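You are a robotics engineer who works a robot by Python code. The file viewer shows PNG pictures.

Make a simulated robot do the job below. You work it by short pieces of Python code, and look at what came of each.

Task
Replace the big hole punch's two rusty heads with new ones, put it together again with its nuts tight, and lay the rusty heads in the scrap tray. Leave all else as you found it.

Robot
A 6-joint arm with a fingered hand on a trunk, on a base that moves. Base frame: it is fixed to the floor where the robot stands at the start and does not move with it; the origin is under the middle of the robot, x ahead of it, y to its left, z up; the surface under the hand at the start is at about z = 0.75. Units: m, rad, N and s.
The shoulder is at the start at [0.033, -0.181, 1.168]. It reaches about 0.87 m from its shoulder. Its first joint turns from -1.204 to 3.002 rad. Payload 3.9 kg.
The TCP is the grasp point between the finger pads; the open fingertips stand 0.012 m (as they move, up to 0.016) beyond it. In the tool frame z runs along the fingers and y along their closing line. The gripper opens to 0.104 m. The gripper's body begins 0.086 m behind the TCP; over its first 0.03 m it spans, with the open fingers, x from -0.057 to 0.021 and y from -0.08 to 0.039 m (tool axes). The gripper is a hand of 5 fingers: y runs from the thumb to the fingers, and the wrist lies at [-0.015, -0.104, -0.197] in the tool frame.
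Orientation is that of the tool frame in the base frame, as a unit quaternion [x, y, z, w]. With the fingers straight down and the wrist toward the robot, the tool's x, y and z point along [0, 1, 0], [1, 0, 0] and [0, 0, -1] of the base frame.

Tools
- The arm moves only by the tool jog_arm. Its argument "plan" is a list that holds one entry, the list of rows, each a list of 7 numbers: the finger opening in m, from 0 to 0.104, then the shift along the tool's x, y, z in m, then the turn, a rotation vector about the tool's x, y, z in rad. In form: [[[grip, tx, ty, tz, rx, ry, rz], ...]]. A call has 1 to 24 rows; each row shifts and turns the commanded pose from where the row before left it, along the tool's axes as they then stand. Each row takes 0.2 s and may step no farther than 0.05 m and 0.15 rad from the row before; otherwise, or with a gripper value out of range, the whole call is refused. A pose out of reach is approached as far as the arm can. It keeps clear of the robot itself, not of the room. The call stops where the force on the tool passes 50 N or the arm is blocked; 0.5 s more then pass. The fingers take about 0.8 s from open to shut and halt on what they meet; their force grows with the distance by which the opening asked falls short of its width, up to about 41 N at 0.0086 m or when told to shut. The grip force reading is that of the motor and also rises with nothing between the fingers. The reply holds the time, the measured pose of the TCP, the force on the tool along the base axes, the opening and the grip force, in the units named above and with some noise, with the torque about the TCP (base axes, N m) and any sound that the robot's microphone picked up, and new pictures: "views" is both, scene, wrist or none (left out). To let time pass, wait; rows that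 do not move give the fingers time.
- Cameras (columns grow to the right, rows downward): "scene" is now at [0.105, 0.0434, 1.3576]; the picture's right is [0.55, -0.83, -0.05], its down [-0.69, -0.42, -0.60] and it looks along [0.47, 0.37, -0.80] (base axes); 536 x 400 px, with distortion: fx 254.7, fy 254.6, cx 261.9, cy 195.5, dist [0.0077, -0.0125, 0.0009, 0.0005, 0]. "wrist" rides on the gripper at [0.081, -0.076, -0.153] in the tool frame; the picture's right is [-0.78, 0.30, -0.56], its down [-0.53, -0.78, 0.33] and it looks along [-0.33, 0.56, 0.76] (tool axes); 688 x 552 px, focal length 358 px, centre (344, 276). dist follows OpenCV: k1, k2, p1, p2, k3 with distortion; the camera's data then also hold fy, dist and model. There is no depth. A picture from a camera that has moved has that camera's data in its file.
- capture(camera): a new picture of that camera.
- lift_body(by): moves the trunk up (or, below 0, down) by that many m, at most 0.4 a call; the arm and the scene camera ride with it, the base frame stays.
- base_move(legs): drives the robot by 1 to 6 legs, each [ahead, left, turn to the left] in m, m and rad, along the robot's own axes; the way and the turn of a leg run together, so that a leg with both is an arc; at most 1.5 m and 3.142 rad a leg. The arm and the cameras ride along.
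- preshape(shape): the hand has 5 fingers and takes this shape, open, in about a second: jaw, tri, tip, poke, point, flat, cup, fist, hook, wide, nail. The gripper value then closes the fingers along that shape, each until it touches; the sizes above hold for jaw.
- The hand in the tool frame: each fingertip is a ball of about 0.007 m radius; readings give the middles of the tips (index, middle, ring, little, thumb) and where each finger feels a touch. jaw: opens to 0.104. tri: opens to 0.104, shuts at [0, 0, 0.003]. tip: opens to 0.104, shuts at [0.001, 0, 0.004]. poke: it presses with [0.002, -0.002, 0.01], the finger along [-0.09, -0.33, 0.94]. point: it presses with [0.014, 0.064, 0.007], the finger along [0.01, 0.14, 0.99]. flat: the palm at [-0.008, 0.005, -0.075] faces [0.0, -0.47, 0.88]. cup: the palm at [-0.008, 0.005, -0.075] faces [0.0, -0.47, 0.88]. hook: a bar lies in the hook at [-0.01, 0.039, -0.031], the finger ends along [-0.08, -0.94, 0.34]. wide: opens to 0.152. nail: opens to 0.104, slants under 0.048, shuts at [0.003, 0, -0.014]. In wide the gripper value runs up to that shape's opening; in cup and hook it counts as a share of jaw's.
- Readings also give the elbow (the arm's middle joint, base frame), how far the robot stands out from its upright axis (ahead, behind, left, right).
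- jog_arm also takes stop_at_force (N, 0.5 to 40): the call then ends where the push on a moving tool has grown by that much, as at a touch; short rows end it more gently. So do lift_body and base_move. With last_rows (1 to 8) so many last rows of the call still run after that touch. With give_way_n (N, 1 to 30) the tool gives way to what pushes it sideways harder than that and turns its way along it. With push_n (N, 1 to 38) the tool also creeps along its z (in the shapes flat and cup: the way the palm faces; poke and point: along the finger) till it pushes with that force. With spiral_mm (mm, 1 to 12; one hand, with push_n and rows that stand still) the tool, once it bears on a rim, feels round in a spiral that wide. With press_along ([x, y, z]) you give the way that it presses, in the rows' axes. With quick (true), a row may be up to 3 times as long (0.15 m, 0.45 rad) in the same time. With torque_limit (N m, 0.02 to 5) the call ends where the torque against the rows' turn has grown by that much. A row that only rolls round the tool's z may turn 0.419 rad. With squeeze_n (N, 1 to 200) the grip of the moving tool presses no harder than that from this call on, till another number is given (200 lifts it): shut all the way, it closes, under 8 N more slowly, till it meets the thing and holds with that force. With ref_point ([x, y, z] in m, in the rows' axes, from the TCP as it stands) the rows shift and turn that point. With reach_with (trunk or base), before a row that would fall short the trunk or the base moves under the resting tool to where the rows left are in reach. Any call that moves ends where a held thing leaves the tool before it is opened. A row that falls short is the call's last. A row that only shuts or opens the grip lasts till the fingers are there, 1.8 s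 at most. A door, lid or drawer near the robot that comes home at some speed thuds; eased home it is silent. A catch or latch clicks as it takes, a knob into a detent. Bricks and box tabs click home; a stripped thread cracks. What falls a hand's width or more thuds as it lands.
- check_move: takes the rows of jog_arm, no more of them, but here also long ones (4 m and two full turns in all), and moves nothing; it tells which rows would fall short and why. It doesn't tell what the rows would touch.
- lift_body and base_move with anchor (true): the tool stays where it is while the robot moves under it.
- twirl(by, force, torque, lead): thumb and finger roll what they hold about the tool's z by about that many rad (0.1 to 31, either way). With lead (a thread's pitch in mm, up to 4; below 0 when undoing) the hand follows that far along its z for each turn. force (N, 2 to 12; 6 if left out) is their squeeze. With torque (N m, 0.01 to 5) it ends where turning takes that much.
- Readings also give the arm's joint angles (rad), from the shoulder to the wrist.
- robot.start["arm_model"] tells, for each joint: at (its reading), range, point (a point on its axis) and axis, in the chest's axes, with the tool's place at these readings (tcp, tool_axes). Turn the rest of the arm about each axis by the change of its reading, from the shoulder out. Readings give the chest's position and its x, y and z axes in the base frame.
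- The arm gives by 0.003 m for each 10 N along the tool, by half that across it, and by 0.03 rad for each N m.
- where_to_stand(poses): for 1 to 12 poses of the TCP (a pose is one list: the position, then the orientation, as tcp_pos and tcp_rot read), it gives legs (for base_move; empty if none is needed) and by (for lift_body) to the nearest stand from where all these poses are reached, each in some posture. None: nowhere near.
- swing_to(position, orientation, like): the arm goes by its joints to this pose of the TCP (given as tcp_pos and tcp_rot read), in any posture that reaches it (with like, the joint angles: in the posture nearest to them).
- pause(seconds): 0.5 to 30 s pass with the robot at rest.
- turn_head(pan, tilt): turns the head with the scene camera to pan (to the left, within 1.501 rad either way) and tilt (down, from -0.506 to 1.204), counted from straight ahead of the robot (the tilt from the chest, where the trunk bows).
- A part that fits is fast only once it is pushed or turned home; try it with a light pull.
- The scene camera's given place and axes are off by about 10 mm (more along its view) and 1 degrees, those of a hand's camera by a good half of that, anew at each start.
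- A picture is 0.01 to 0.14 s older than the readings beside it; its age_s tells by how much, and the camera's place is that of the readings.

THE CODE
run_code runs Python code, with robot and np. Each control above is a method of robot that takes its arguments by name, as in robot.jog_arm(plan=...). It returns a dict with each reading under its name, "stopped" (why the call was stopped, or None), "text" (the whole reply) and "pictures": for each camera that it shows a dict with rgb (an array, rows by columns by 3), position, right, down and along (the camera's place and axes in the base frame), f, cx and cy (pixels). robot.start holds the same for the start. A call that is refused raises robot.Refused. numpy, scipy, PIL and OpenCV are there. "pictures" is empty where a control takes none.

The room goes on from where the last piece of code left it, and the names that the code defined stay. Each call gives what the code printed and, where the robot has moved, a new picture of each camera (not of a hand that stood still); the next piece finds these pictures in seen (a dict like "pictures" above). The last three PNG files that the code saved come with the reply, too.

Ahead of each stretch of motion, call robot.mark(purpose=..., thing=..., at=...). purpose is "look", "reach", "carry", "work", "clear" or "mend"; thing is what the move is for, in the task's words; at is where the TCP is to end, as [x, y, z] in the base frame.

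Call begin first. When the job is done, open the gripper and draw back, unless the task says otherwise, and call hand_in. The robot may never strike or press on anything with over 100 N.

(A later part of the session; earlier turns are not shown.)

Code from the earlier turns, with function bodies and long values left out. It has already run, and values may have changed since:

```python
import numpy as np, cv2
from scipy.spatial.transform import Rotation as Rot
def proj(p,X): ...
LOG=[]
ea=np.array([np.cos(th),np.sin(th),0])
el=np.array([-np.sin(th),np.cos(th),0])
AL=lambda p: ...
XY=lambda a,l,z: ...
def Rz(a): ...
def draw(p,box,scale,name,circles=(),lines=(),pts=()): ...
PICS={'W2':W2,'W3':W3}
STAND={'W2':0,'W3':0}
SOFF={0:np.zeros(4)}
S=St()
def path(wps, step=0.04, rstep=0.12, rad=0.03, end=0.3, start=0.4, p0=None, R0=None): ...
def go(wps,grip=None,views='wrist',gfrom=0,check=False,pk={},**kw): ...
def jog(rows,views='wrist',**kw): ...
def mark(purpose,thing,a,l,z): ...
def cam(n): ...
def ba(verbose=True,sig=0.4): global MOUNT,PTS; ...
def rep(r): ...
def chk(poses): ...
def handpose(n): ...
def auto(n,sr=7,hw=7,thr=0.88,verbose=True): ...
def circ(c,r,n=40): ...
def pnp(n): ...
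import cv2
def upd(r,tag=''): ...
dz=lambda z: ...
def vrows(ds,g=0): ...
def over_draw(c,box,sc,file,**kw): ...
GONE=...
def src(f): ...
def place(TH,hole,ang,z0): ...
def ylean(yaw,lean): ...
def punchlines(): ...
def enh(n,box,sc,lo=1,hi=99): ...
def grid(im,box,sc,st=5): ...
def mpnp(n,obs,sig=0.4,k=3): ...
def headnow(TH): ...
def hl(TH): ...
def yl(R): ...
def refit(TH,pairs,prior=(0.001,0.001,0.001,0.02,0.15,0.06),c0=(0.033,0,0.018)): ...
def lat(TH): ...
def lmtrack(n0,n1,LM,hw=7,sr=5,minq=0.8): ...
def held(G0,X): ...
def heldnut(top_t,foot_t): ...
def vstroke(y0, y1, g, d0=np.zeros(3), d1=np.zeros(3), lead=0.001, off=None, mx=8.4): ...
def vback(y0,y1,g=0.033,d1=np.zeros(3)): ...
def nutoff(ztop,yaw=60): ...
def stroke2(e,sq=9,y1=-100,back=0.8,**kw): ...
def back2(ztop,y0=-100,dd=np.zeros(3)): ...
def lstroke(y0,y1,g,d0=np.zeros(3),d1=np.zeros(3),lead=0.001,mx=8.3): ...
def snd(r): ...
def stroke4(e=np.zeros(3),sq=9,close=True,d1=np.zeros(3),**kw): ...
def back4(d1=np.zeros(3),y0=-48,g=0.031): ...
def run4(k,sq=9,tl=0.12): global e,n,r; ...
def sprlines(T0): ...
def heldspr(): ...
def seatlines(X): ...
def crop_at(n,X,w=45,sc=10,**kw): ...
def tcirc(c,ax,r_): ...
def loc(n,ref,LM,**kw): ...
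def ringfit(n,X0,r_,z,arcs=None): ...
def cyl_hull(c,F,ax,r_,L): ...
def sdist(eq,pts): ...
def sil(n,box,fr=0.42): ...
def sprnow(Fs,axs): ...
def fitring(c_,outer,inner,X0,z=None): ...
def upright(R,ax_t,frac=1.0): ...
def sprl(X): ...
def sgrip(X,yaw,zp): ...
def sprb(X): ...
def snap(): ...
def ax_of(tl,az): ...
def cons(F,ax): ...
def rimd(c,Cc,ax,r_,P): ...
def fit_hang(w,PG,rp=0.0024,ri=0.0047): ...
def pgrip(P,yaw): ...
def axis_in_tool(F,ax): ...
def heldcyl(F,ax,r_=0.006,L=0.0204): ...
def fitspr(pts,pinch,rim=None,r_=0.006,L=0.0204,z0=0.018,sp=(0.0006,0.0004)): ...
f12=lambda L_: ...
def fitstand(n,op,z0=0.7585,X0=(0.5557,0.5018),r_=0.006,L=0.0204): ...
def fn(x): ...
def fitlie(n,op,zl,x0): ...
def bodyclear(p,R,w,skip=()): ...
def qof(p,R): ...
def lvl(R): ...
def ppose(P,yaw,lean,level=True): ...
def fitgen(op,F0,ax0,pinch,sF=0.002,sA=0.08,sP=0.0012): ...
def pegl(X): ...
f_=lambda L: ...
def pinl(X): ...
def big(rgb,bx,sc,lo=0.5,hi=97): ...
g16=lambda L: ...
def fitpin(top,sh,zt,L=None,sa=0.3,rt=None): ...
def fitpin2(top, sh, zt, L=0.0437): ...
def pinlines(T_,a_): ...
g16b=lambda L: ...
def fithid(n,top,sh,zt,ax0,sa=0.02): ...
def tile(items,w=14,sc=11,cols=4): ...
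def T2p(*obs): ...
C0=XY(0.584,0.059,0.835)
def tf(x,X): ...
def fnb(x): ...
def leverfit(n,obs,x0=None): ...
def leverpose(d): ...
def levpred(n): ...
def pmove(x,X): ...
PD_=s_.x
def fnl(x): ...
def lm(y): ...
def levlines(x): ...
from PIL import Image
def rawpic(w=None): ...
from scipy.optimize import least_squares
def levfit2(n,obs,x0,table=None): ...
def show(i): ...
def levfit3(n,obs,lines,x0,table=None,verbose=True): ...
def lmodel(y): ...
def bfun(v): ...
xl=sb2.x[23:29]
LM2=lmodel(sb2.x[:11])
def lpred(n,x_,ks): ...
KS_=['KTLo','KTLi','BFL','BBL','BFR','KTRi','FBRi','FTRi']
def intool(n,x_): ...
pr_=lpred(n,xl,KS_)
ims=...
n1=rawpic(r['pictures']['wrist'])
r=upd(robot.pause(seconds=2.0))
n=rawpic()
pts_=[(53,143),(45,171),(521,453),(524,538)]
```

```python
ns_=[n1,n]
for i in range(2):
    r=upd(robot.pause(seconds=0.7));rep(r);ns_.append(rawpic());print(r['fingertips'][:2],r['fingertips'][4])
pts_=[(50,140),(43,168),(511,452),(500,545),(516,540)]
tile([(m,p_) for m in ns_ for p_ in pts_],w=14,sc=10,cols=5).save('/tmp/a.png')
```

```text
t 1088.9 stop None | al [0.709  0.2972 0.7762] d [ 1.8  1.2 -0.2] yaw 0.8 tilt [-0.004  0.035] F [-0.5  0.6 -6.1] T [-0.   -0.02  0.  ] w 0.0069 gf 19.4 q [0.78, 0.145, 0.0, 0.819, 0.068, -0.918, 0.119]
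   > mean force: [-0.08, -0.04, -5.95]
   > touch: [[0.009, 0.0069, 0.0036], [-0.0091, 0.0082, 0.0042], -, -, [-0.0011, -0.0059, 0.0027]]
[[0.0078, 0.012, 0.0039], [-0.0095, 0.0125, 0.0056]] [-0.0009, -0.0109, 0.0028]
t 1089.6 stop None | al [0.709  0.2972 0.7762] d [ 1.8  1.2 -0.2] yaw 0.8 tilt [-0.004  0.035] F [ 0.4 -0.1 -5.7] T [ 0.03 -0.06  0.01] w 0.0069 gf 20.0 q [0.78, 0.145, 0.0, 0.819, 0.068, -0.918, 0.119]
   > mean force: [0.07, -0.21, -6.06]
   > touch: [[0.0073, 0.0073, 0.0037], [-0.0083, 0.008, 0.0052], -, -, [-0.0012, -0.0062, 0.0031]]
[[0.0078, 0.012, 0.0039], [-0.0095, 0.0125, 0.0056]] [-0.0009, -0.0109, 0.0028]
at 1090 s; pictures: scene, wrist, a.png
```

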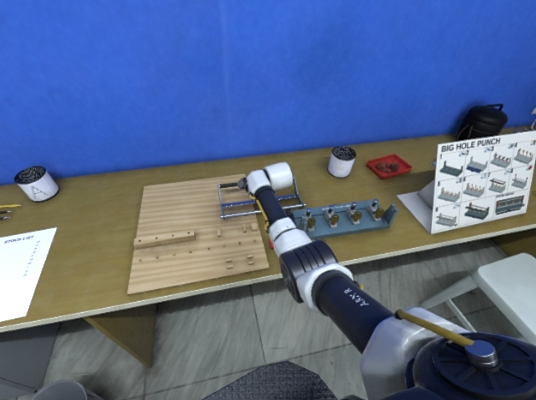

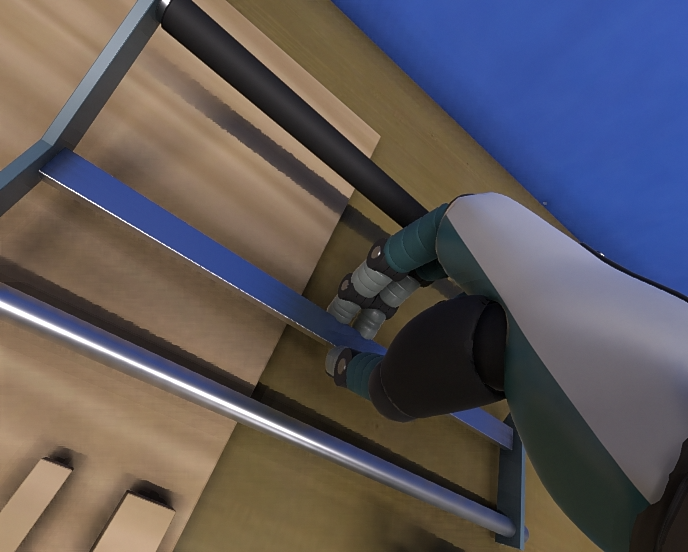

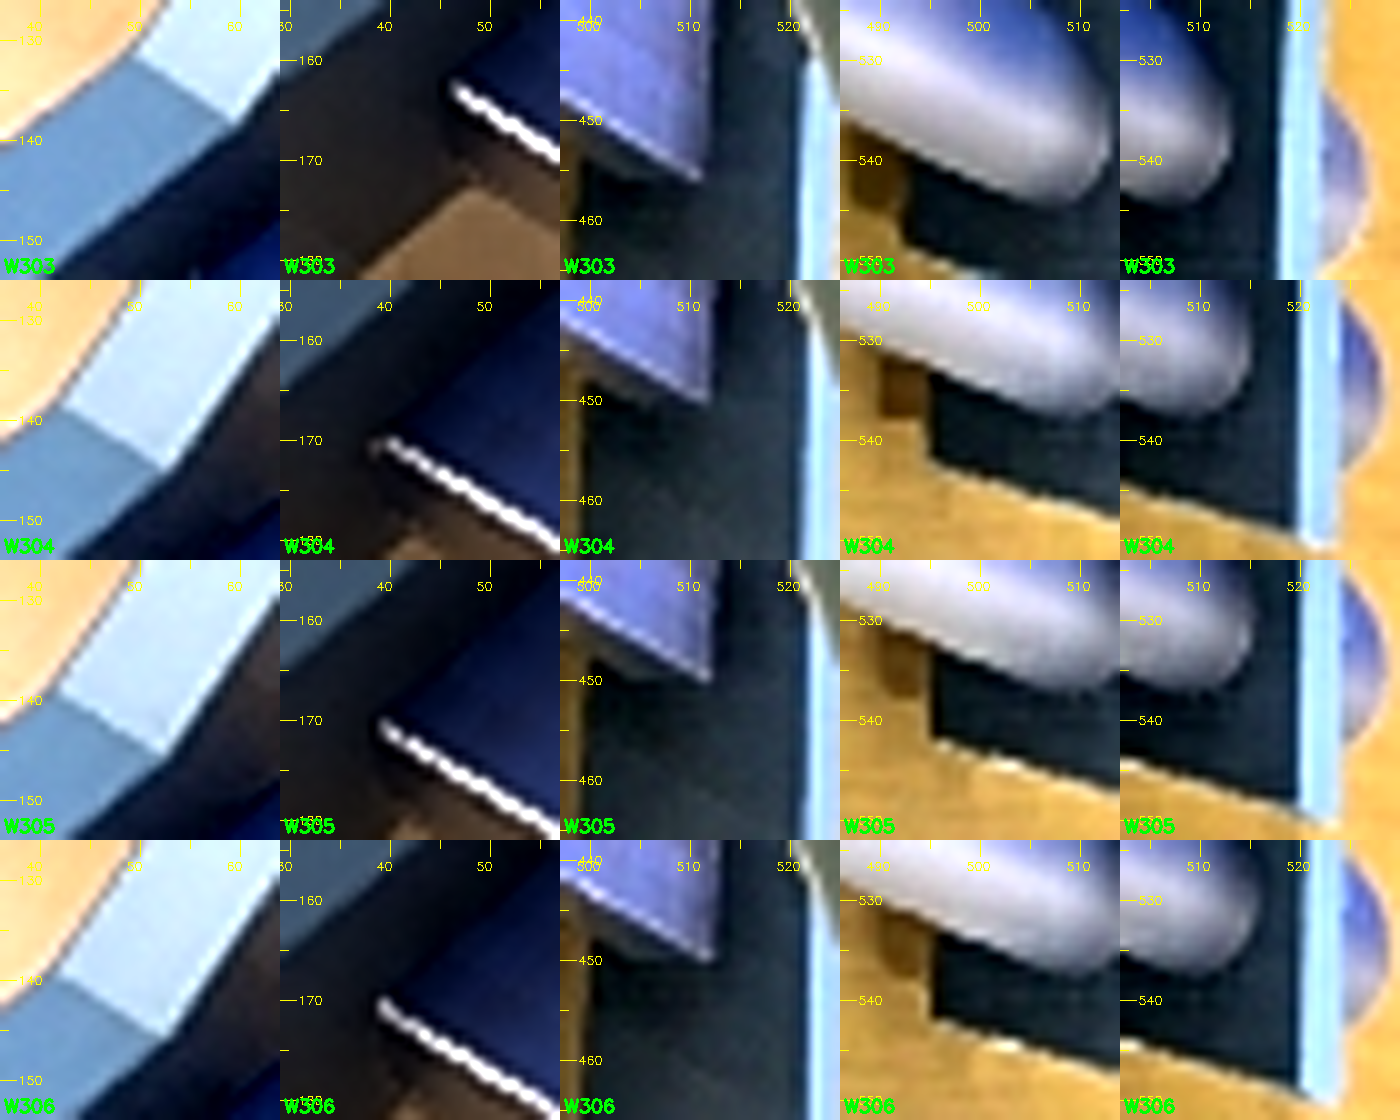

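```python
def lfit(n,obs,x0=None,verbose=True):
    c_=cam(n);p_,R_=handpose(n);ks=list(obs);U_=np.array([obs[k] for k in ks])
    fn_=lambda x_:((proj(c_,np.array([tf(x_,LM2[k]) for k in ks]))-U_)/0.35).ravel()
    s_=least_squares(fn_,np.r_[p_-C0,0,0,0] if x0 is None else x0,x_scale=[.001]*3+[.01]*3);x_=s_.x
    sd=np.sqrt(np.diag(np.linalg.inv(s_.jac.T@s_.jac)))
    if verbose:
        print('res',np.round(s_.fun*0.35,1));print('centre',AL(C0+x_[:3]),'rot',np.degrees(AL(x_[3:])).round(2),'sd',(sd[:3]*1000).round(1),np.degrees(sd[3:]).round(2),'bar top in tool',intool(n,x_))
    Rl=Rot.from_rotvec(x_[3:]).as_matrix()
    return x_,R_.T@(C0+x_[:3]-p_),R_.T@Rl
xl2,ct,Rlt=lfit('W306',{'KTLo':(41.7,139),'KTLi':(52.6,145.6),'BFL':(38.8,170.2),'BFR':(512.3,450),'FBRi':(495,542),'FTRi':(520,549.3)})
for k in ('FBLo','FBRo','KBLo','KBRo'): print(k,AL(tf(xl2,LM2[k])))
print(PD_)
over_draw(cam('W295'),(0,300,560,552),3,'/tmp/a.png',lines=[np.array([pmove(PD_,X_) for X_ in l_]) for l_ in punchlines()])
```

```text
res [ 0.1  0.   0.1  0.2 -0.2 -0.2  0.   0.  -0.1 -0.2  0.1  0.1]
centre [0.7107 0.2963 0.7737] rot [ 4.12 -1.05  1.62] sd [0.2 0.7 0.6] [0.43 0.29 0.18] bar top in tool [-0.4  0.5  0.6]
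FBLo [0.6479 0.4412 0.7766]
FBRo [0.6562 0.1513 0.7558]
KBLo [0.712  0.443  0.7778]
KBRo [0.7203 0.153  0.757 ]
[-0.0047 -0.0127 -0.0506]
at 1090 s; pictures: a.png
```

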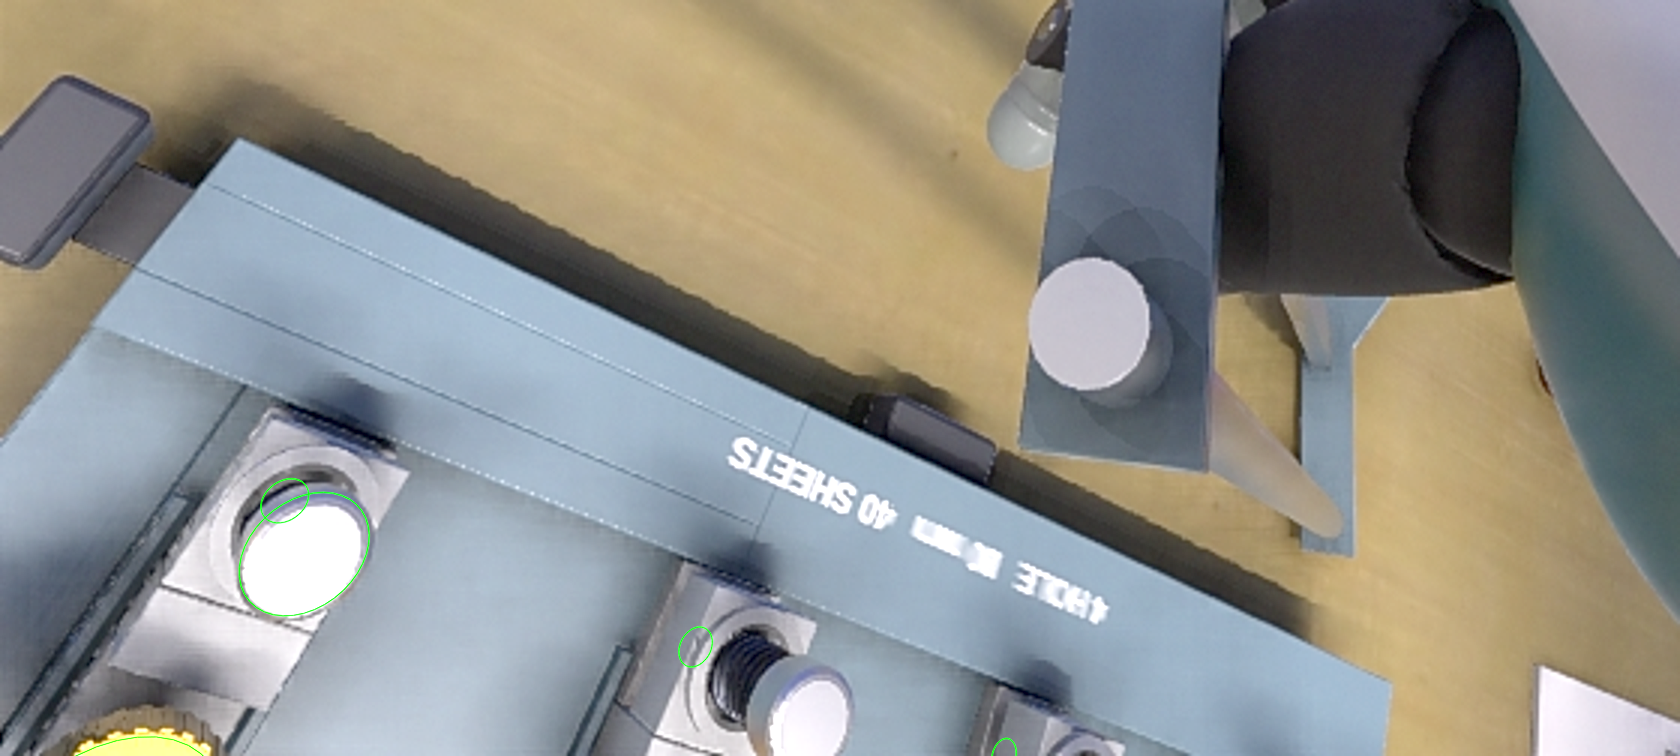

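```python
def leverpose2(d,pd=None):
    pd=PD_ if pd is None else pd
    Rz_=Rot.from_rotvec([0,0,pd[2]]).as_matrix();R_=Rz_@Rlt.T
    return (pmove(pd,C0)+Rz_@d-R_@ct,R_)
ph,Rh=leverpose2(ea*0.045+dz(0.038));print(AL(ph),AL(Rh[:,2]),yl(Rh))
from scipy.spatial.transform import Slerp
sl_=Slerp([0,1],Rot.from_matrix(np.array([S.R,Rh])))
wps=[(XY(0.706,0.27,0.792),sl_(0.2).as_matrix()),(XY(0.685,0.085,0.836),sl_(0.8).as_matrix()),(XY(0.665,0.047,0.866),sl_(0.95).as_matrix()),(ph,Rh)]
pk2=dict(step=0.02,rstep=0.02,rad=0.04,start=0.18,end=0.18)
ps=path(wps,**pk2);print(len(ps),chk(ps)['text'][:200])
for p_,R_ in ps[::2]:
    g_=lambda k:AL(p_+R_@(ct+Rlt@(LM2[k]-C0)))
    print(AL(p_),g_('FBLo'),g_('FBRo'),g_('HBRo'))
```

```text
[0.6239 0.0456 0.8756] [-0.0247 -0.0358 -0.9991] (np.float64(-3.8), np.float64(2.1))
21 every row is in reach
fingertips at the last pose, as now bent (base frame): [[0.606, 0.206, 0.873], [0.609, 0.189, 0.873], [0.596, 0.174, 0.944], [0.597, 0.163, 0.95], [0.585, 0.193, 0.875]]
[0.7093 0.2947 0.7778] [0.6474 0.4384 0.7778] [0.6551 0.1484 0.7574] [0.7792 0.1486 0.8022]
[0.7073 0.2799 0.7862] [0.6465 0.4241 0.7853] [0.6519 0.1339 0.767 ] [0.776  0.1334 0.8116]
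[0.7038 0.2509 0.7962] [0.6444 0.3956 0.7942] [0.647  0.1052 0.7784] [0.7712 0.104  0.8227]
[0.6996 0.214  0.8053] [0.6417 0.3594 0.802 ] [0.6412 0.0689 0.789 ] [0.7655 0.0667 0.833 ]
[0.6955 0.1771 0.8141] [0.6389 0.323  0.8097] [0.6356 0.0324 0.7992] [0.76   0.0294 0.8429]
[0.6913 0.1402 0.8229] [0.6361 0.2866 0.8173] [ 0.63   -0.0041  0.8094] [ 0.7545 -0.0078  0.8528]
[0.6865 0.1036 0.8323] [0.6329 0.2505 0.8255] [ 0.6237 -0.0402  0.8204] [ 0.7483 -0.0449  0.8635]
[0.6771 0.0702 0.8478] [0.6246 0.2175 0.84  ] [ 0.6131 -0.0731  0.8371] [ 0.7377 -0.0785  0.8799]
[0.6568 0.0483 0.8668] [0.6055 0.1959 0.8581] [ 0.5917 -0.0946  0.8573] [ 0.7164 -0.1006  0.8999]
[0.6339 0.0459 0.8733] [0.5829 0.1936 0.8643] [ 0.5685 -0.0969  0.864 ] [ 0.6931 -0.1031  0.9066]
[0.6239 0.0456 0.8756] [0.573  0.1933 0.8665] [ 0.5583 -0.0972  0.8665] [ 0.683  -0.1035  0.9091]
at 1090 s; pictures: scene, wrist
```

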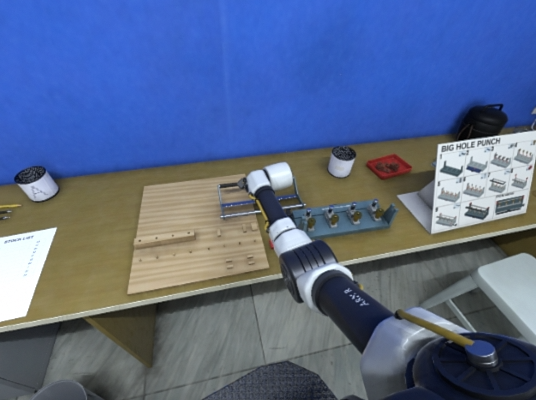

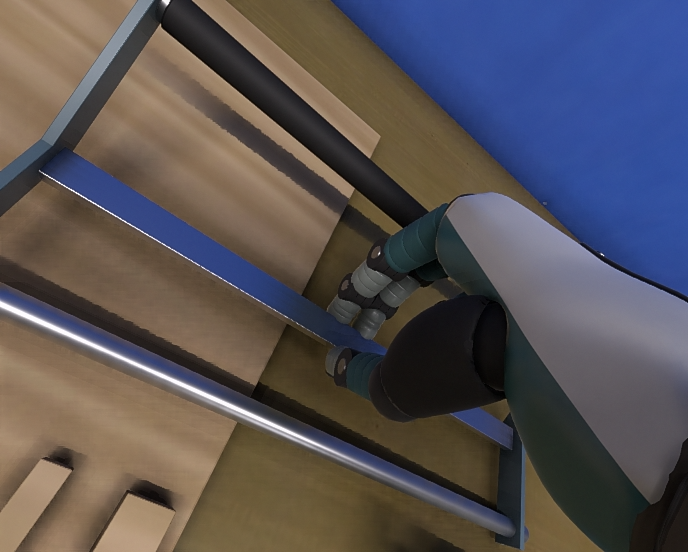

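```python
wps[0]=(XY(0.707,0.275,0.80),sl_(0.3).as_matrix());wps[1]=(XY(0.686,0.085,0.842),sl_(0.85).as_matrix());wps[2]=(XY(0.665,0.047,0.870),sl_(0.97).as_matrix())
mark('carry','lever',*AL(ph))
r=go(wps,grip=0,views='wrist',pk=pk2)
n1=rawpic(r['pictures']['wrist']);print(n1,r['fingertips'])
```

```text
t 1094.2 stop None | al [0.6251 0.0478 0.8784] d [-0.7 -1.   0.5] yaw -3.6 tilt [-0.026 -0.037] F [ 0.2 -0.1 -5.4] T [ 0.05 -0.05 -0.06] w 0.0069 gf 20.0 q [0.476, 0.737, 0.0, 1.347, 0.576, -1.218, 0.105]
   > touch: [[0.0072, 0.0077, 0.0035], [-0.0089, 0.0084, 0.0054], -, -, [-0.0012, -0.006, 0.0029]]
W307 [[0.0078, 0.012, 0.0039], [-0.0095, 0.0125, 0.0056], [-0.0251, -0.0053, -0.0657], [-0.0361, -0.0058, -0.0695], [-0.0009, -0.0109, 0.0028]]
at 1094 s; pictures: scene, wrist
```

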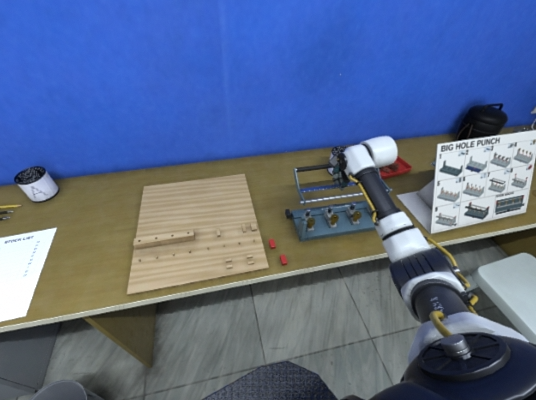

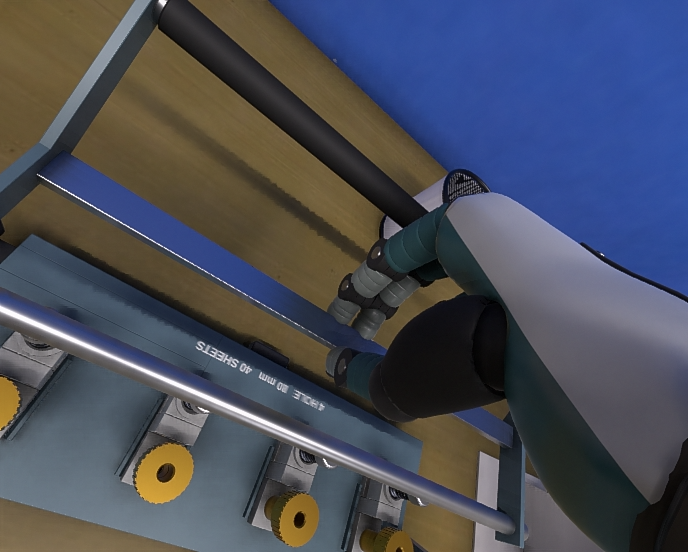

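```python
print(SOFF)
old=[k for k in PICS if any(PICS[k].get('r') is LOG[i][1] for i in range(22,31))];print(old)
n=rawpic()
pl=[circ(XY(0.5835,l_,0.829),0.007) for l_ in (0.179,0.099,0.0195,-0.0607)]+[circ(XY(0.5475,l_,0.816),r_) for l_ in (0.179,0.099,0.0195,-0.0607) for r_ in (0.0123,0.003)]
over_draw(cam(n),(0,220,540,552),3,'/tmp/a.png',lines=[np.array([pmove(PD_,X_) for X_ in l_]) for l_ in pl])
Image.fromarray(np.hstack([PICS[old[-2]]['rgb'],PICS[old[-3]]['rgb']])).save('/tmp/b.png')
```

```text
{0: array([0., 0., 0., 0.]), 1: array([0., 0., 0., 0.]), 2: array([0., 0., 0., 0.]), 3: array([0., 0., 0., 0.]), 4: array([0., 0., 0., 0.])}
['W17', 'W18', 'W19', 'W20', 'W21', 'W22']
at 1094 s; pictures: a.png, b.png
```

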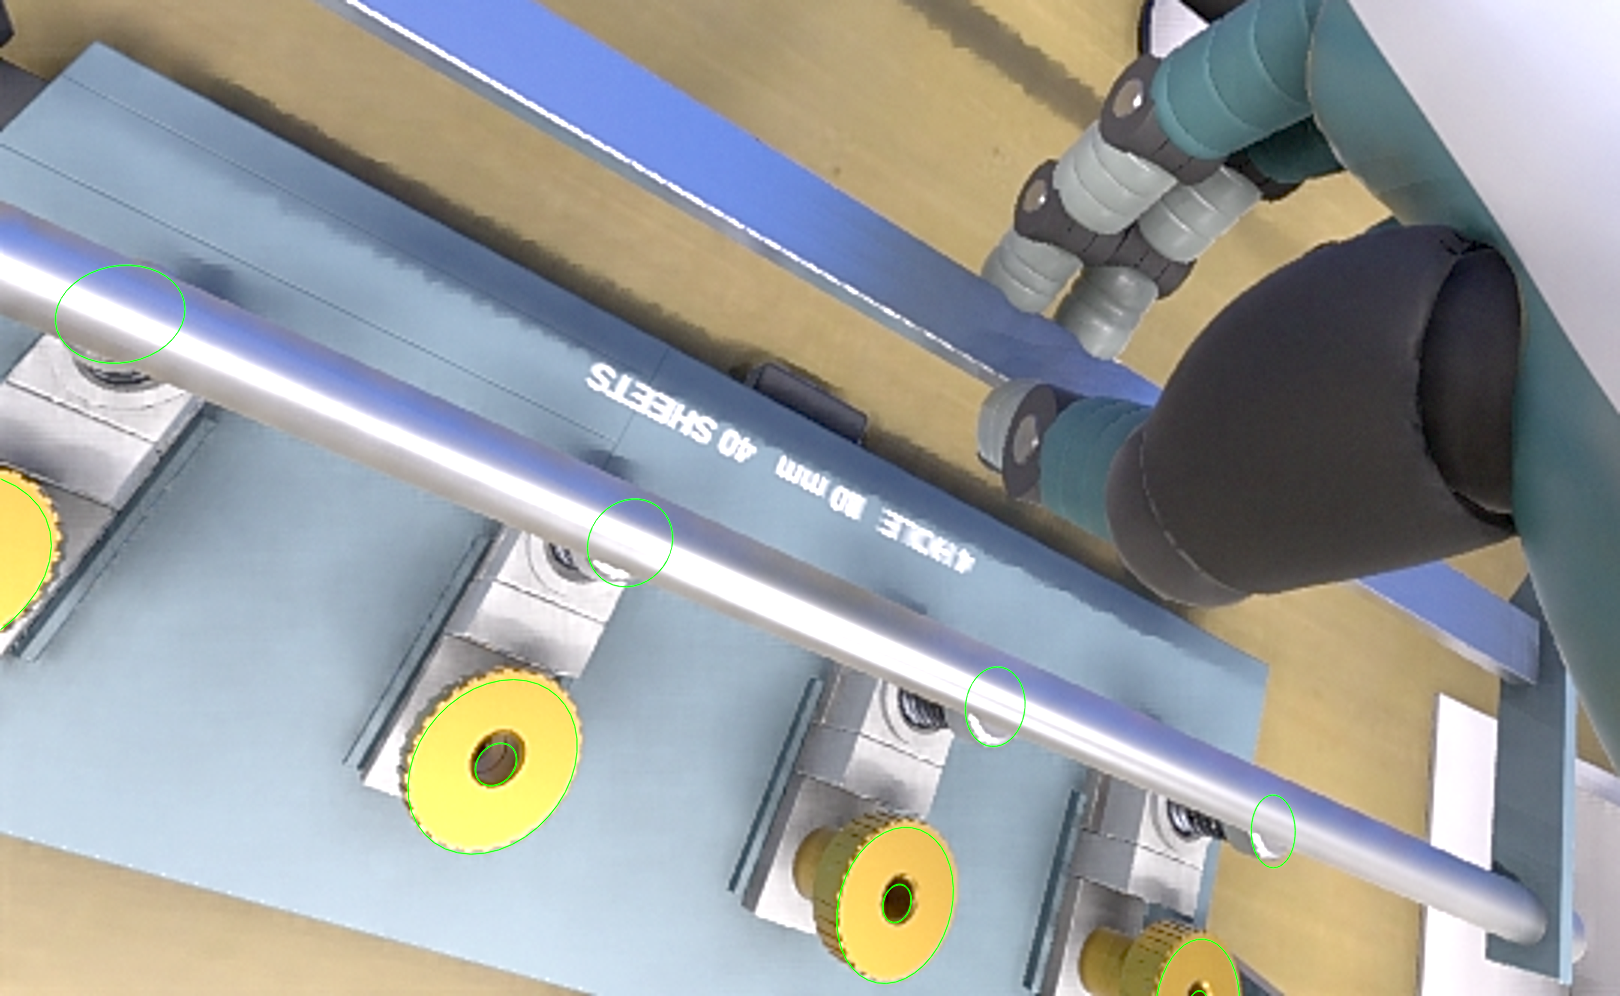

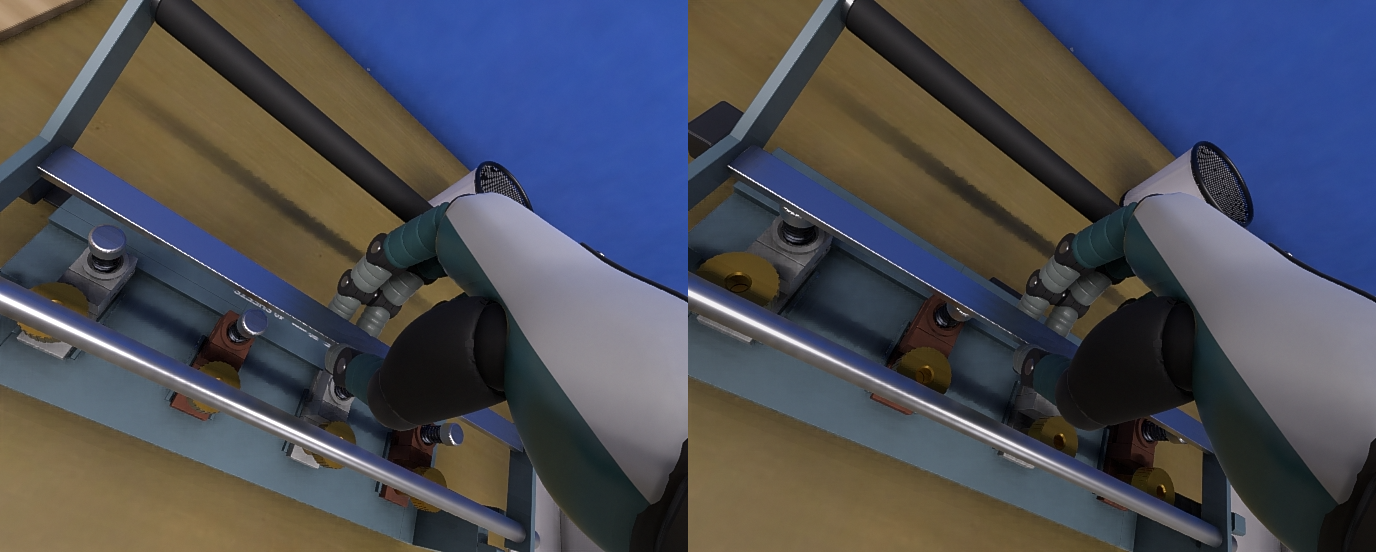

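```python
c0_=XY(0.55,0.2,0)
def setso():
    Q=Rz(-PD_[2]);X_=pmove(PD_,C0)
    SOFF[5]=np.r_[C0-(Q@(X_-c0_)+c0_),-PD_[2]]
setso()
def plk(w=None,**kw):
    n=rawpic(w);STAND[n]=5;auto(n,**kw);k=pnp(n);return n
STAND[n]=5;g_=auto(n);print([x_[0] for x_ in g_])
p_,R_=handpose(n)
def lpredh(n,ks):
    p_,R_=handpose(n);return {k:proj(cam(n),p_+R_@(ct+Rlt@(LM2[k]-C0)))[0] for k in ks}
KS2=['KTLo','KTLi','BFL','BFR','FBRi','FTRi']
pr_=lpredh(n,KS2);print(pr_)
tile([(m,pr_[k]) for m in (n1,n) for k in KS2],w=11,sc=12,cols=6).save('/tmp/a.png');print(n1,n)
```

```text
auto W308 6 of 7 rms 0.36 perr [-0.6 -0.1  0.3] [-0.9  0.9 -0.1] hand [0.6288 0.0619 0.8785] tilt [-0.025  -0.0393] yaw -0.67
['baseBL', 'tab3L', 'seam1b', 'txS', 'tx40', 'txmm']
{'KTLo': array([ 41.7712, 139.013 ]), 'KTLi': array([ 52.7356, 145.8405]), 'BFL': array([ 38.5758, 169.9536]), 'BFR': array([512.3073, 450.0177]), 'FBRi': array([494.9012, 541.8368]), 'FTRi': array([520.1091, 549.4226])}
W307 W308
at 1094 s; pictures: a.png
```

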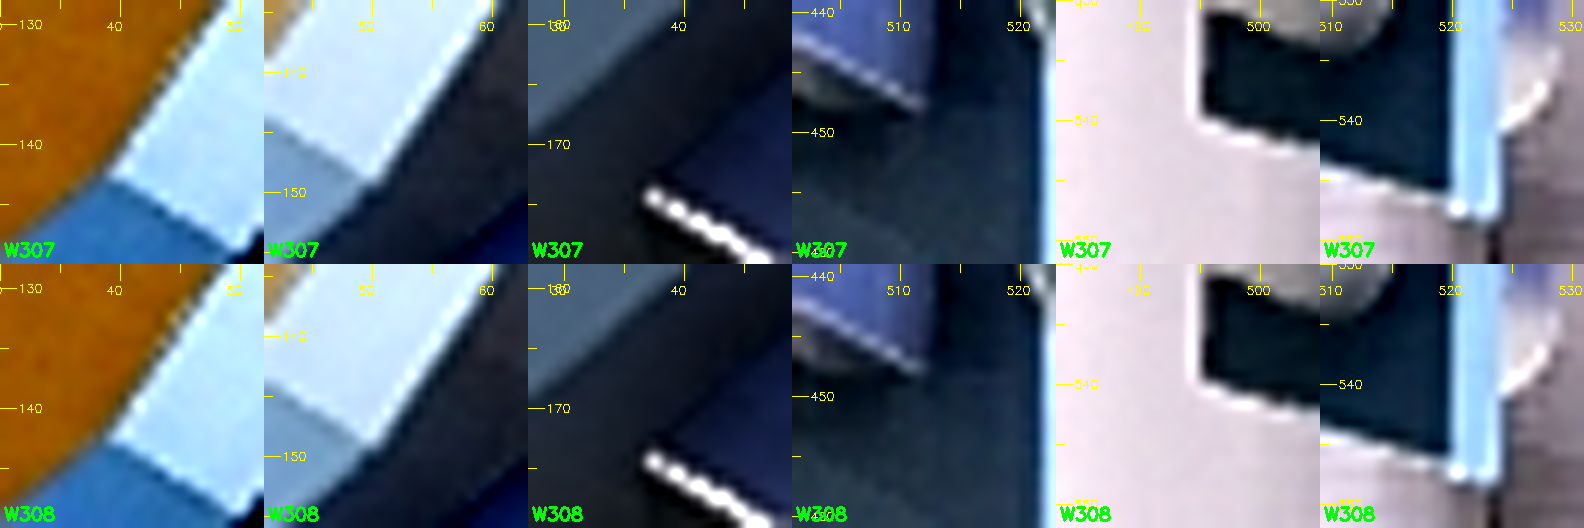

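```python
xl2,ct,Rlt=lfit('W308',{'KTLo':(39,142.6),'KTLi':(50.2,149.3),'BFL':(36.3,174),'BFR':(512.2,448),'FBRi':(495.2,539.5),'FTRi':(519.9,546.6)})
def pgo(n,d,via=[],**kw):
    # move in the punch's frame, from the hand pose measured in picture n
    p0,R0=handpose(n);keepS=(S.p,S.R);S.p,S.R=p0,R0
    tgt=leverpose(d);print('target',AL(tgt[0]),AL(tgt[1][:,2]),'from',AL(p0))
    try: return go([leverpose(v_) for v_ in via]+[tgt],grip=0,**kw)
    except Exception: S.p,S.R=keepS;raise
dseat=-el*0.00095
mark('carry','lever',*AL(leverpose2(dseat+dz(0.024))[0]))
r=pgo('W308',dseat+dz(0.0255),via=[dseat+ea*0.012+dz(0.034)],pk=dict(step=0.01,rstep=0.02,rad=0.01,start=0.3,end=0.2))
n1=plk(r['pictures']['wrist']);n=plk();print(n1,n,r['fingertips'])
pr_=lpredh(n,KS2);print(pr_)
tile([(m,pr_[k]) for m in (n1,n) for k in KS2],w=11,sc=12,cols=6).save('/tmp/a.png')
```

```text
res [ 0.   0.1  0.   0.1 -0.1 -0.2 -0.1  0.1 -0.1 -0.3  0.2  0.2]
centre [0.629  0.06   0.8758] rot [ 0.01 -0.1   0.87] sd [0.2 0.7 0.6] [0.43 0.29 0.18] bar top in tool [-0.8  0.2  0.8]
target [0.5838 0.06   0.8632] [-0.0274 -0.0392 -0.9989] from [0.6288 0.0619 0.8785]
t 1096.2 stop None | al [0.5811 0.0474 0.864 ] d [-0.6  0.  -0.4] yaw -4.2 tilt [-0.026 -0.039] F [ 0.5 -0.6 -4.7] T [ 0.   -0.07 -0.04] w 0.0069 gf 19.7 q [0.232, 0.855, 0.0, 1.55, 0.646, -1.154, 0.274]
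   > touch: [[0.0088, 0.0074, 0.0043], [-0.0088, 0.0081, 0.005], -, -, [-0.0008, -0.006, 0.0035]]
auto W309 2 of 2 rms 0.16 perr [-0.6  0.2 -1.5] [0.3 0.1 0.1] hand [0.5846 0.0601 0.8626] tilt [-0.0242 -0.0399] yaw -1.26
auto W310 2 of 2 rms 0.15 perr [-0.6  0.2 -1.4] [0.3 0.1 0.1] hand [0.5846 0.0601 0.8626] tilt [-0.0242 -0.0399] yaw -1.26
W309 W310 [[0.0078, 0.012, 0.0039], [-0.0095, 0.0125, 0.0056], [-0.0251, -0.0053, -0.0657], [-0.0361, -0.0058, -0.0695], [-0.0009, -0.0109, 0.0028]]
{'KTLo': array([ 39.044, 142.651]), 'KTLi': array([ 50.2104, 149.4415]), 'BFL': array([ 36.2318, 173.8047]), 'BFR': array([512.1327, 448.0871]), 'FBRi': array([495.0603, 539.2441]), 'FTRi': array([520.1098, 546.7661])}
at 1096 s; pictures: scene, wrist, a.png
```

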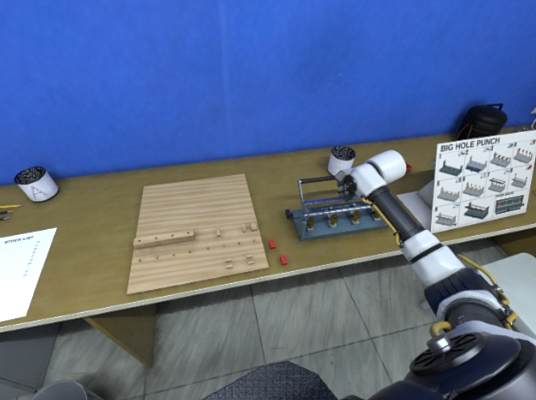

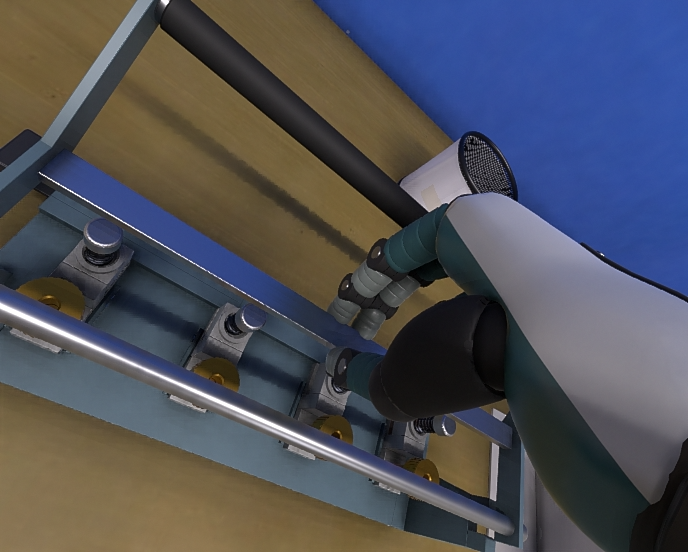

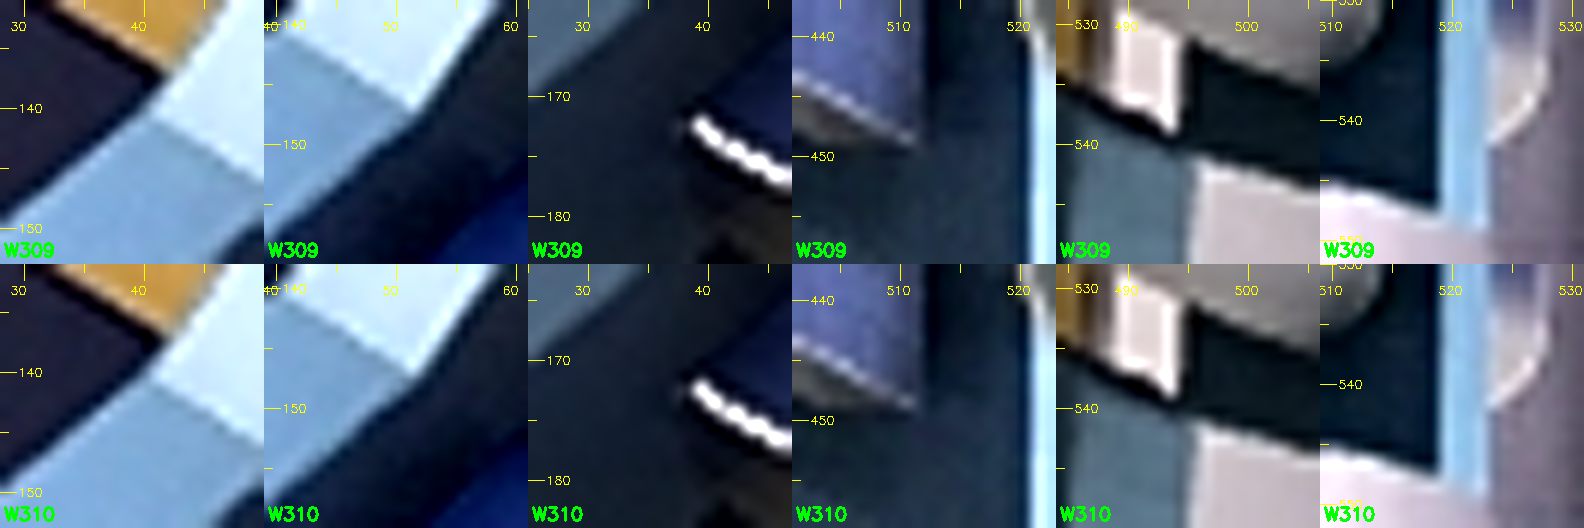

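```python
def ovl(m,file):
    c_=cam(m);im=draw(c_,(0,170,560,552),3,None,lines=pl)
    im=np.clip((im/255.)**0.6*380,0,255).astype(np.uint8).copy()
    for k,X_ in PTS.items():
        a_=AL(X_)
        if not(0.48<a_[0]<0.66 and -0.13<a_[1]<0.24) or k in GONE: continue
        u_,v_=proj(c_,X_)[0]
        if 0<u_<560 and 170<v_<552:
            q_=(int(u_*3),int((v_-170)*3));cv2.circle(im,q_,3,(255,0,0),-1);cv2.putText(im,k,(q_[0]+5,q_[1]-4),0,0.5,(255,255,0),1)
    Image.fromarray(im).save(file)
ovl(n,'/tmp/a.png');ovl('W21','/tmp/b.png')
print({k:AL(X_) for k,X_ in PTS.items() if 0.48<AL(X_)[0]<0.66 and -0.13<AL(X_)[1]<0.24 and k not in GONE})
```

```text
{'baseBL': array([0.6293, 0.2184, 0.7795]), 'stepL': array([0.5969, 0.2184, 0.7794]), 'nut1': array([0.5476, 0.1791, 0.816 ]), 'seamFL': array([0.5155, 0.1945, 0.7744]), 'nut3': array([0.5476, 0.0194, 0.8157]), 'baseFLb': array([0.5154, 0.2188, 0.7549]), 'tab3R': array([0.5356, 0.0081, 0.7812]), 'tab3L': array([0.5356, 0.0296, 0.7828]), 'postRin': array([ 0.5162, -0.0894,  0.7751]), 'seamFR': array([ 0.5161, -0.0767,  0.7741]), 'pin1': array([0.583 , 0.179 , 0.8295]), 'tab1R': array([0.5361, 0.1677, 0.7804]), 'tab1L': array([0.5352, 0.1892, 0.7821]), 'seam1a': array([0.5713, 0.1894, 0.7997]), 'seam1b': array([0.571 , 0.1677, 0.7985]), 'seam3a': array([0.5714, 0.0296, 0.7999]), 'seam3b': array([0.5719, 0.0087, 0.8008]), 'txS': array([0.6162, 0.1091, 0.78  ]), 'tx40': array([0.6167, 0.076 , 0.7803]), 'txmm': array([0.6178, 0.0571, 0.7804])}
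at 1096 s; pictures: a.png, b.png
```

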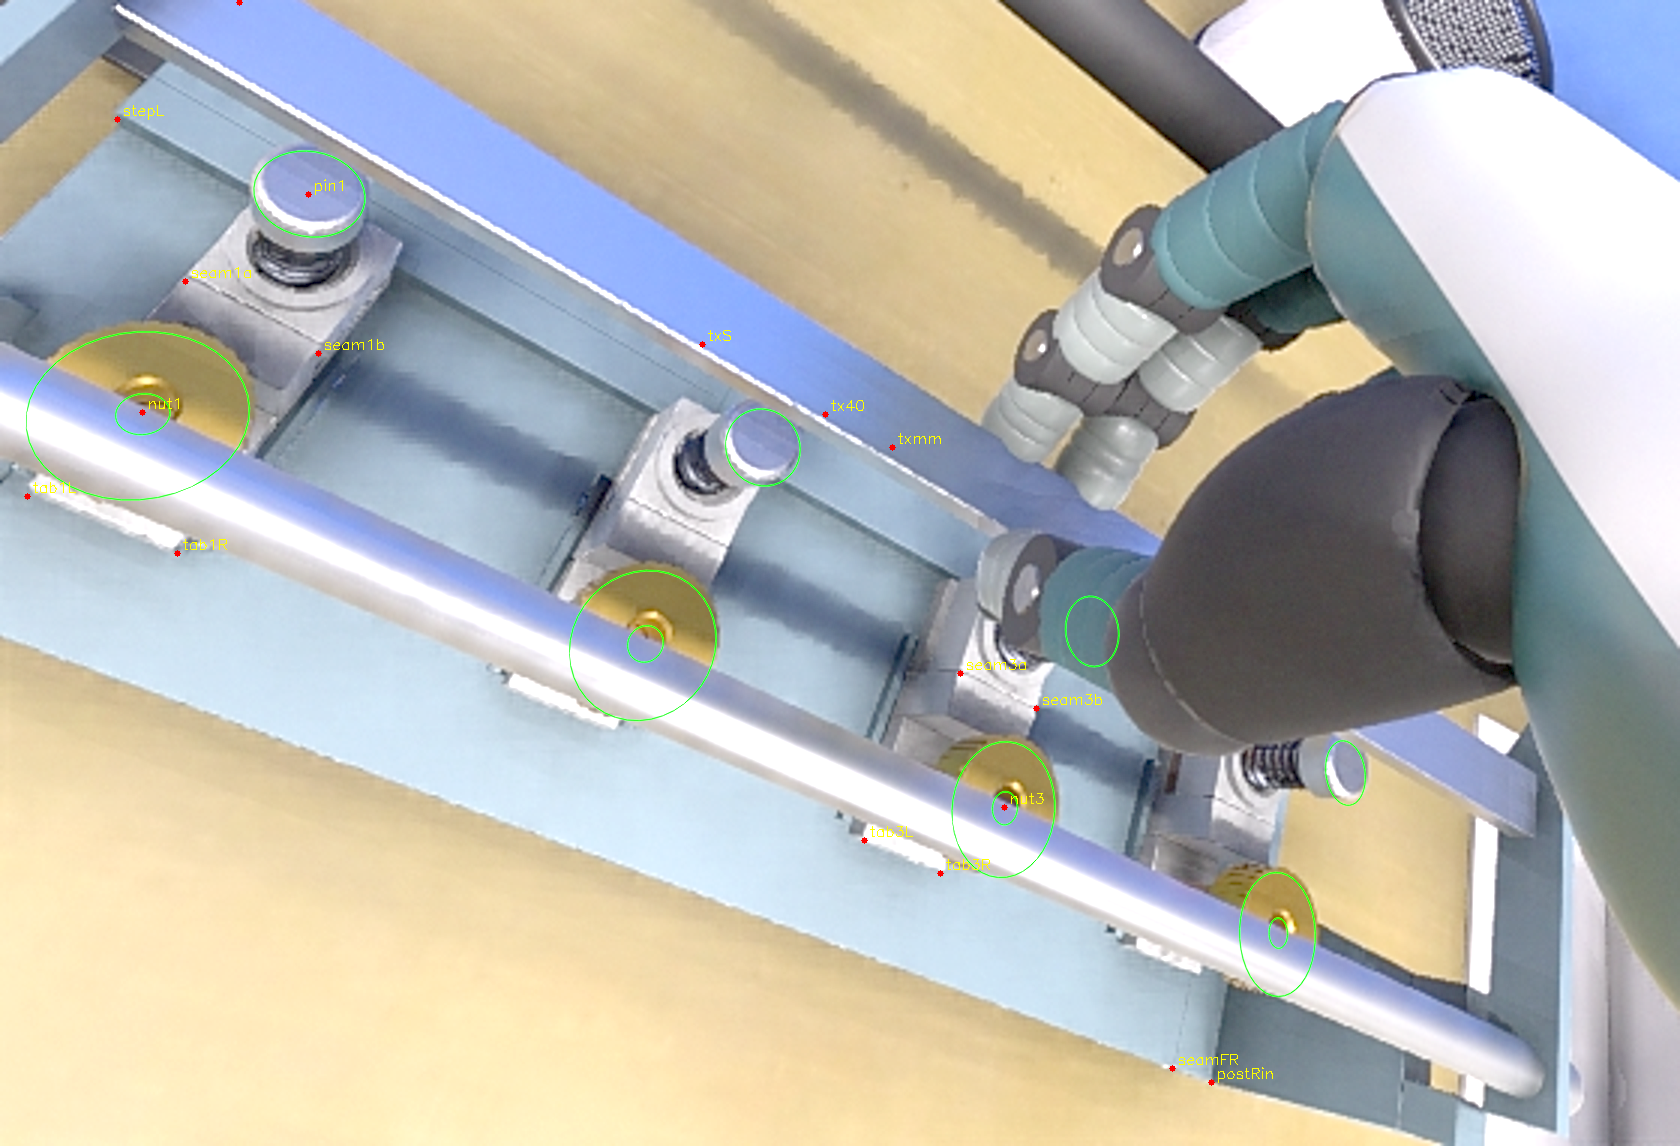

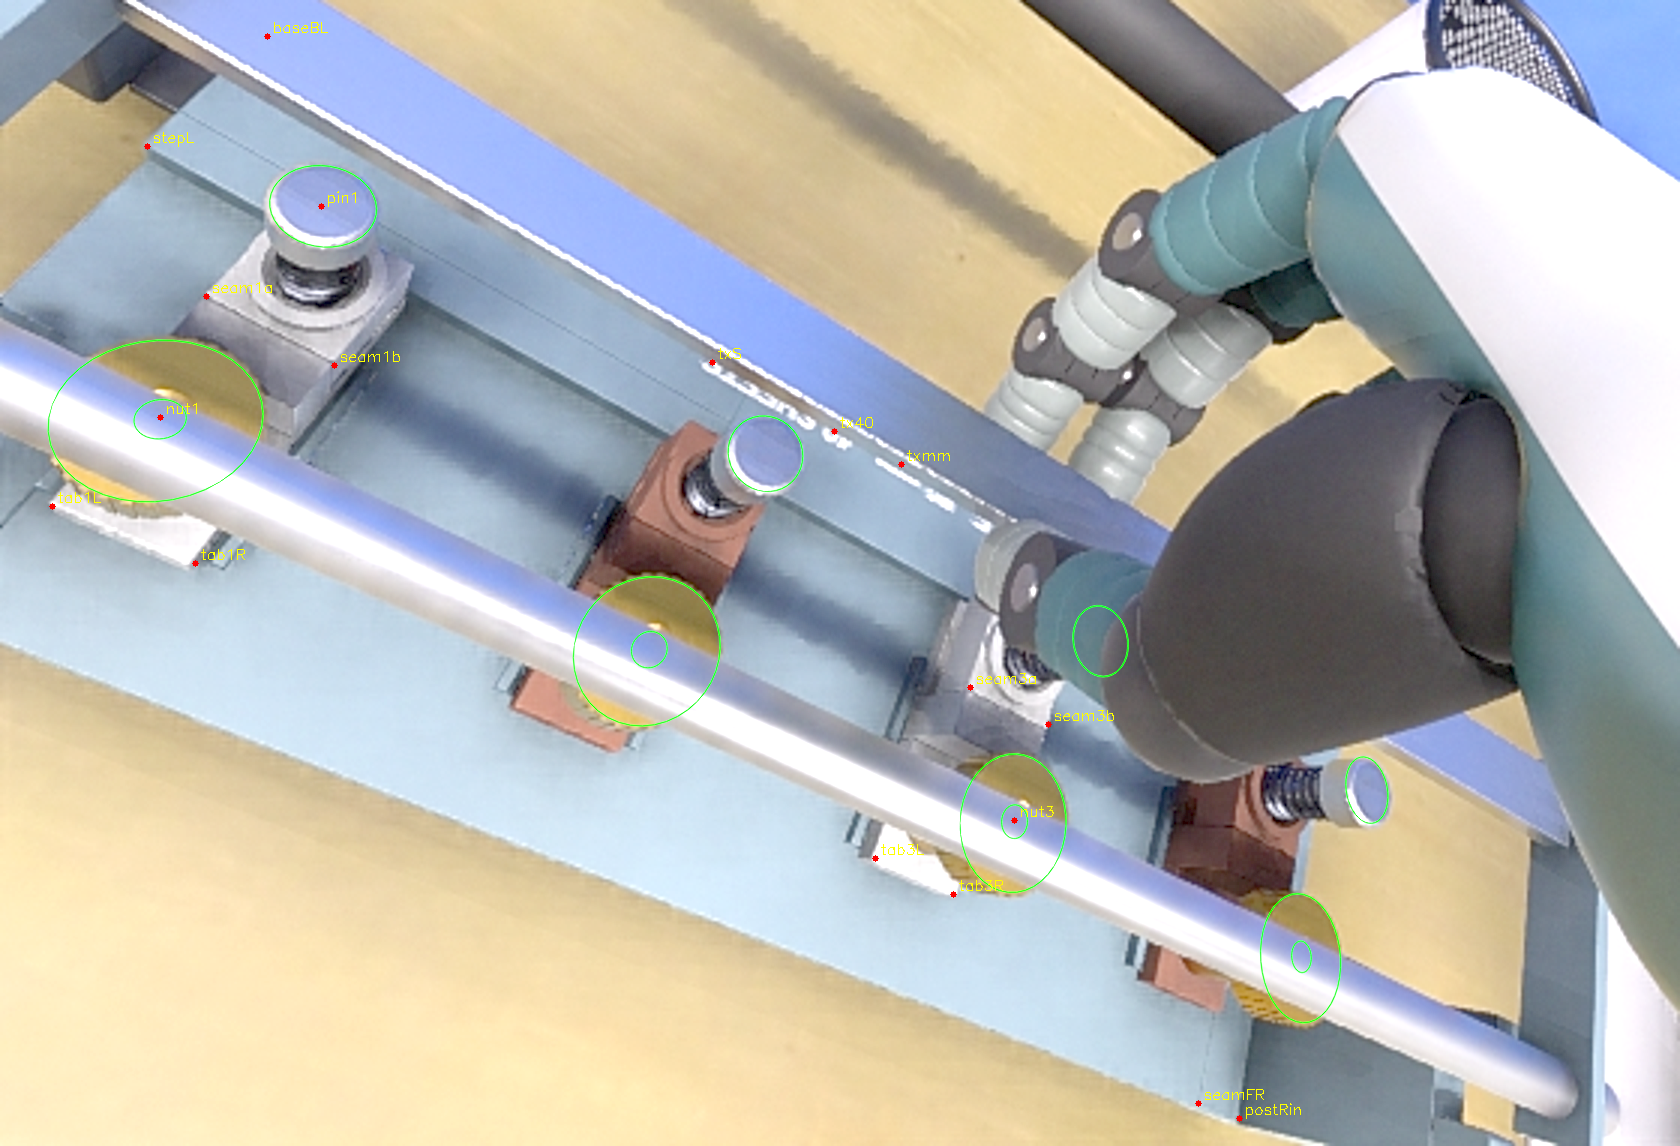

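```python
lmk={'stepL':PTS['stepL'],'pin1':PTS['pin1'],'seam1a':PTS['seam1a'],'seam1b':PTS['seam1b'],'tab1R':PTS['tab1R'],'tab3R':PTS['tab3R'],'postRin':PTS['postRin'],'seam3b':PTS['seam3b'],'pin4':XY(0.5835,-0.0607,0.829),'pin2':XY(0.5835,0.099,0.829)}
for m,f__ in ((n,'/tmp/a.png'),('W21','/tmp/b.png')):
    tile([(m,proj(cam(m),X_)[0]) for X_ in lmk.values()],w=22,sc=7,cols=5).save(f__)
    print(m,{k:proj(cam(m),X_)[0].round(1) for k,X_ in lmk.items()})
```

```text
W310 {'stepL': array([ 39. , 209.7]), 'pin1': array([102.8, 234.8]), 'seam1a': array([ 61.9, 263.8]), 'seam1b': array([106.3, 287.7]), 'tab1R': array([ 59.1, 354.4]), 'tab3R': array([313.5, 461.1]), 'postRin': array([404. , 530.8]), 'seam3b': array([345.6, 406.2]), 'pin4': array([448.4, 427.4]), 'pin2': array([254.4, 318.9])}
W21 {'stepL': array([ 49.3, 218.9]), 'pin1': array([107.3, 238.8]), 'seam1a': array([ 69. , 268.8]), 'seam1b': array([111.4, 292. ]), 'tab1R': array([ 65.1, 357.8]), 'tab3R': array([317.9, 468.1]), 'postRin': array([413.3, 543. ]), 'seam3b': array([349.6, 411.4]), 'pin4': array([455.5, 433.1]), 'pin2': array([255.2, 320.9])}
at 1096 s; pictures: a.png, b.png
```

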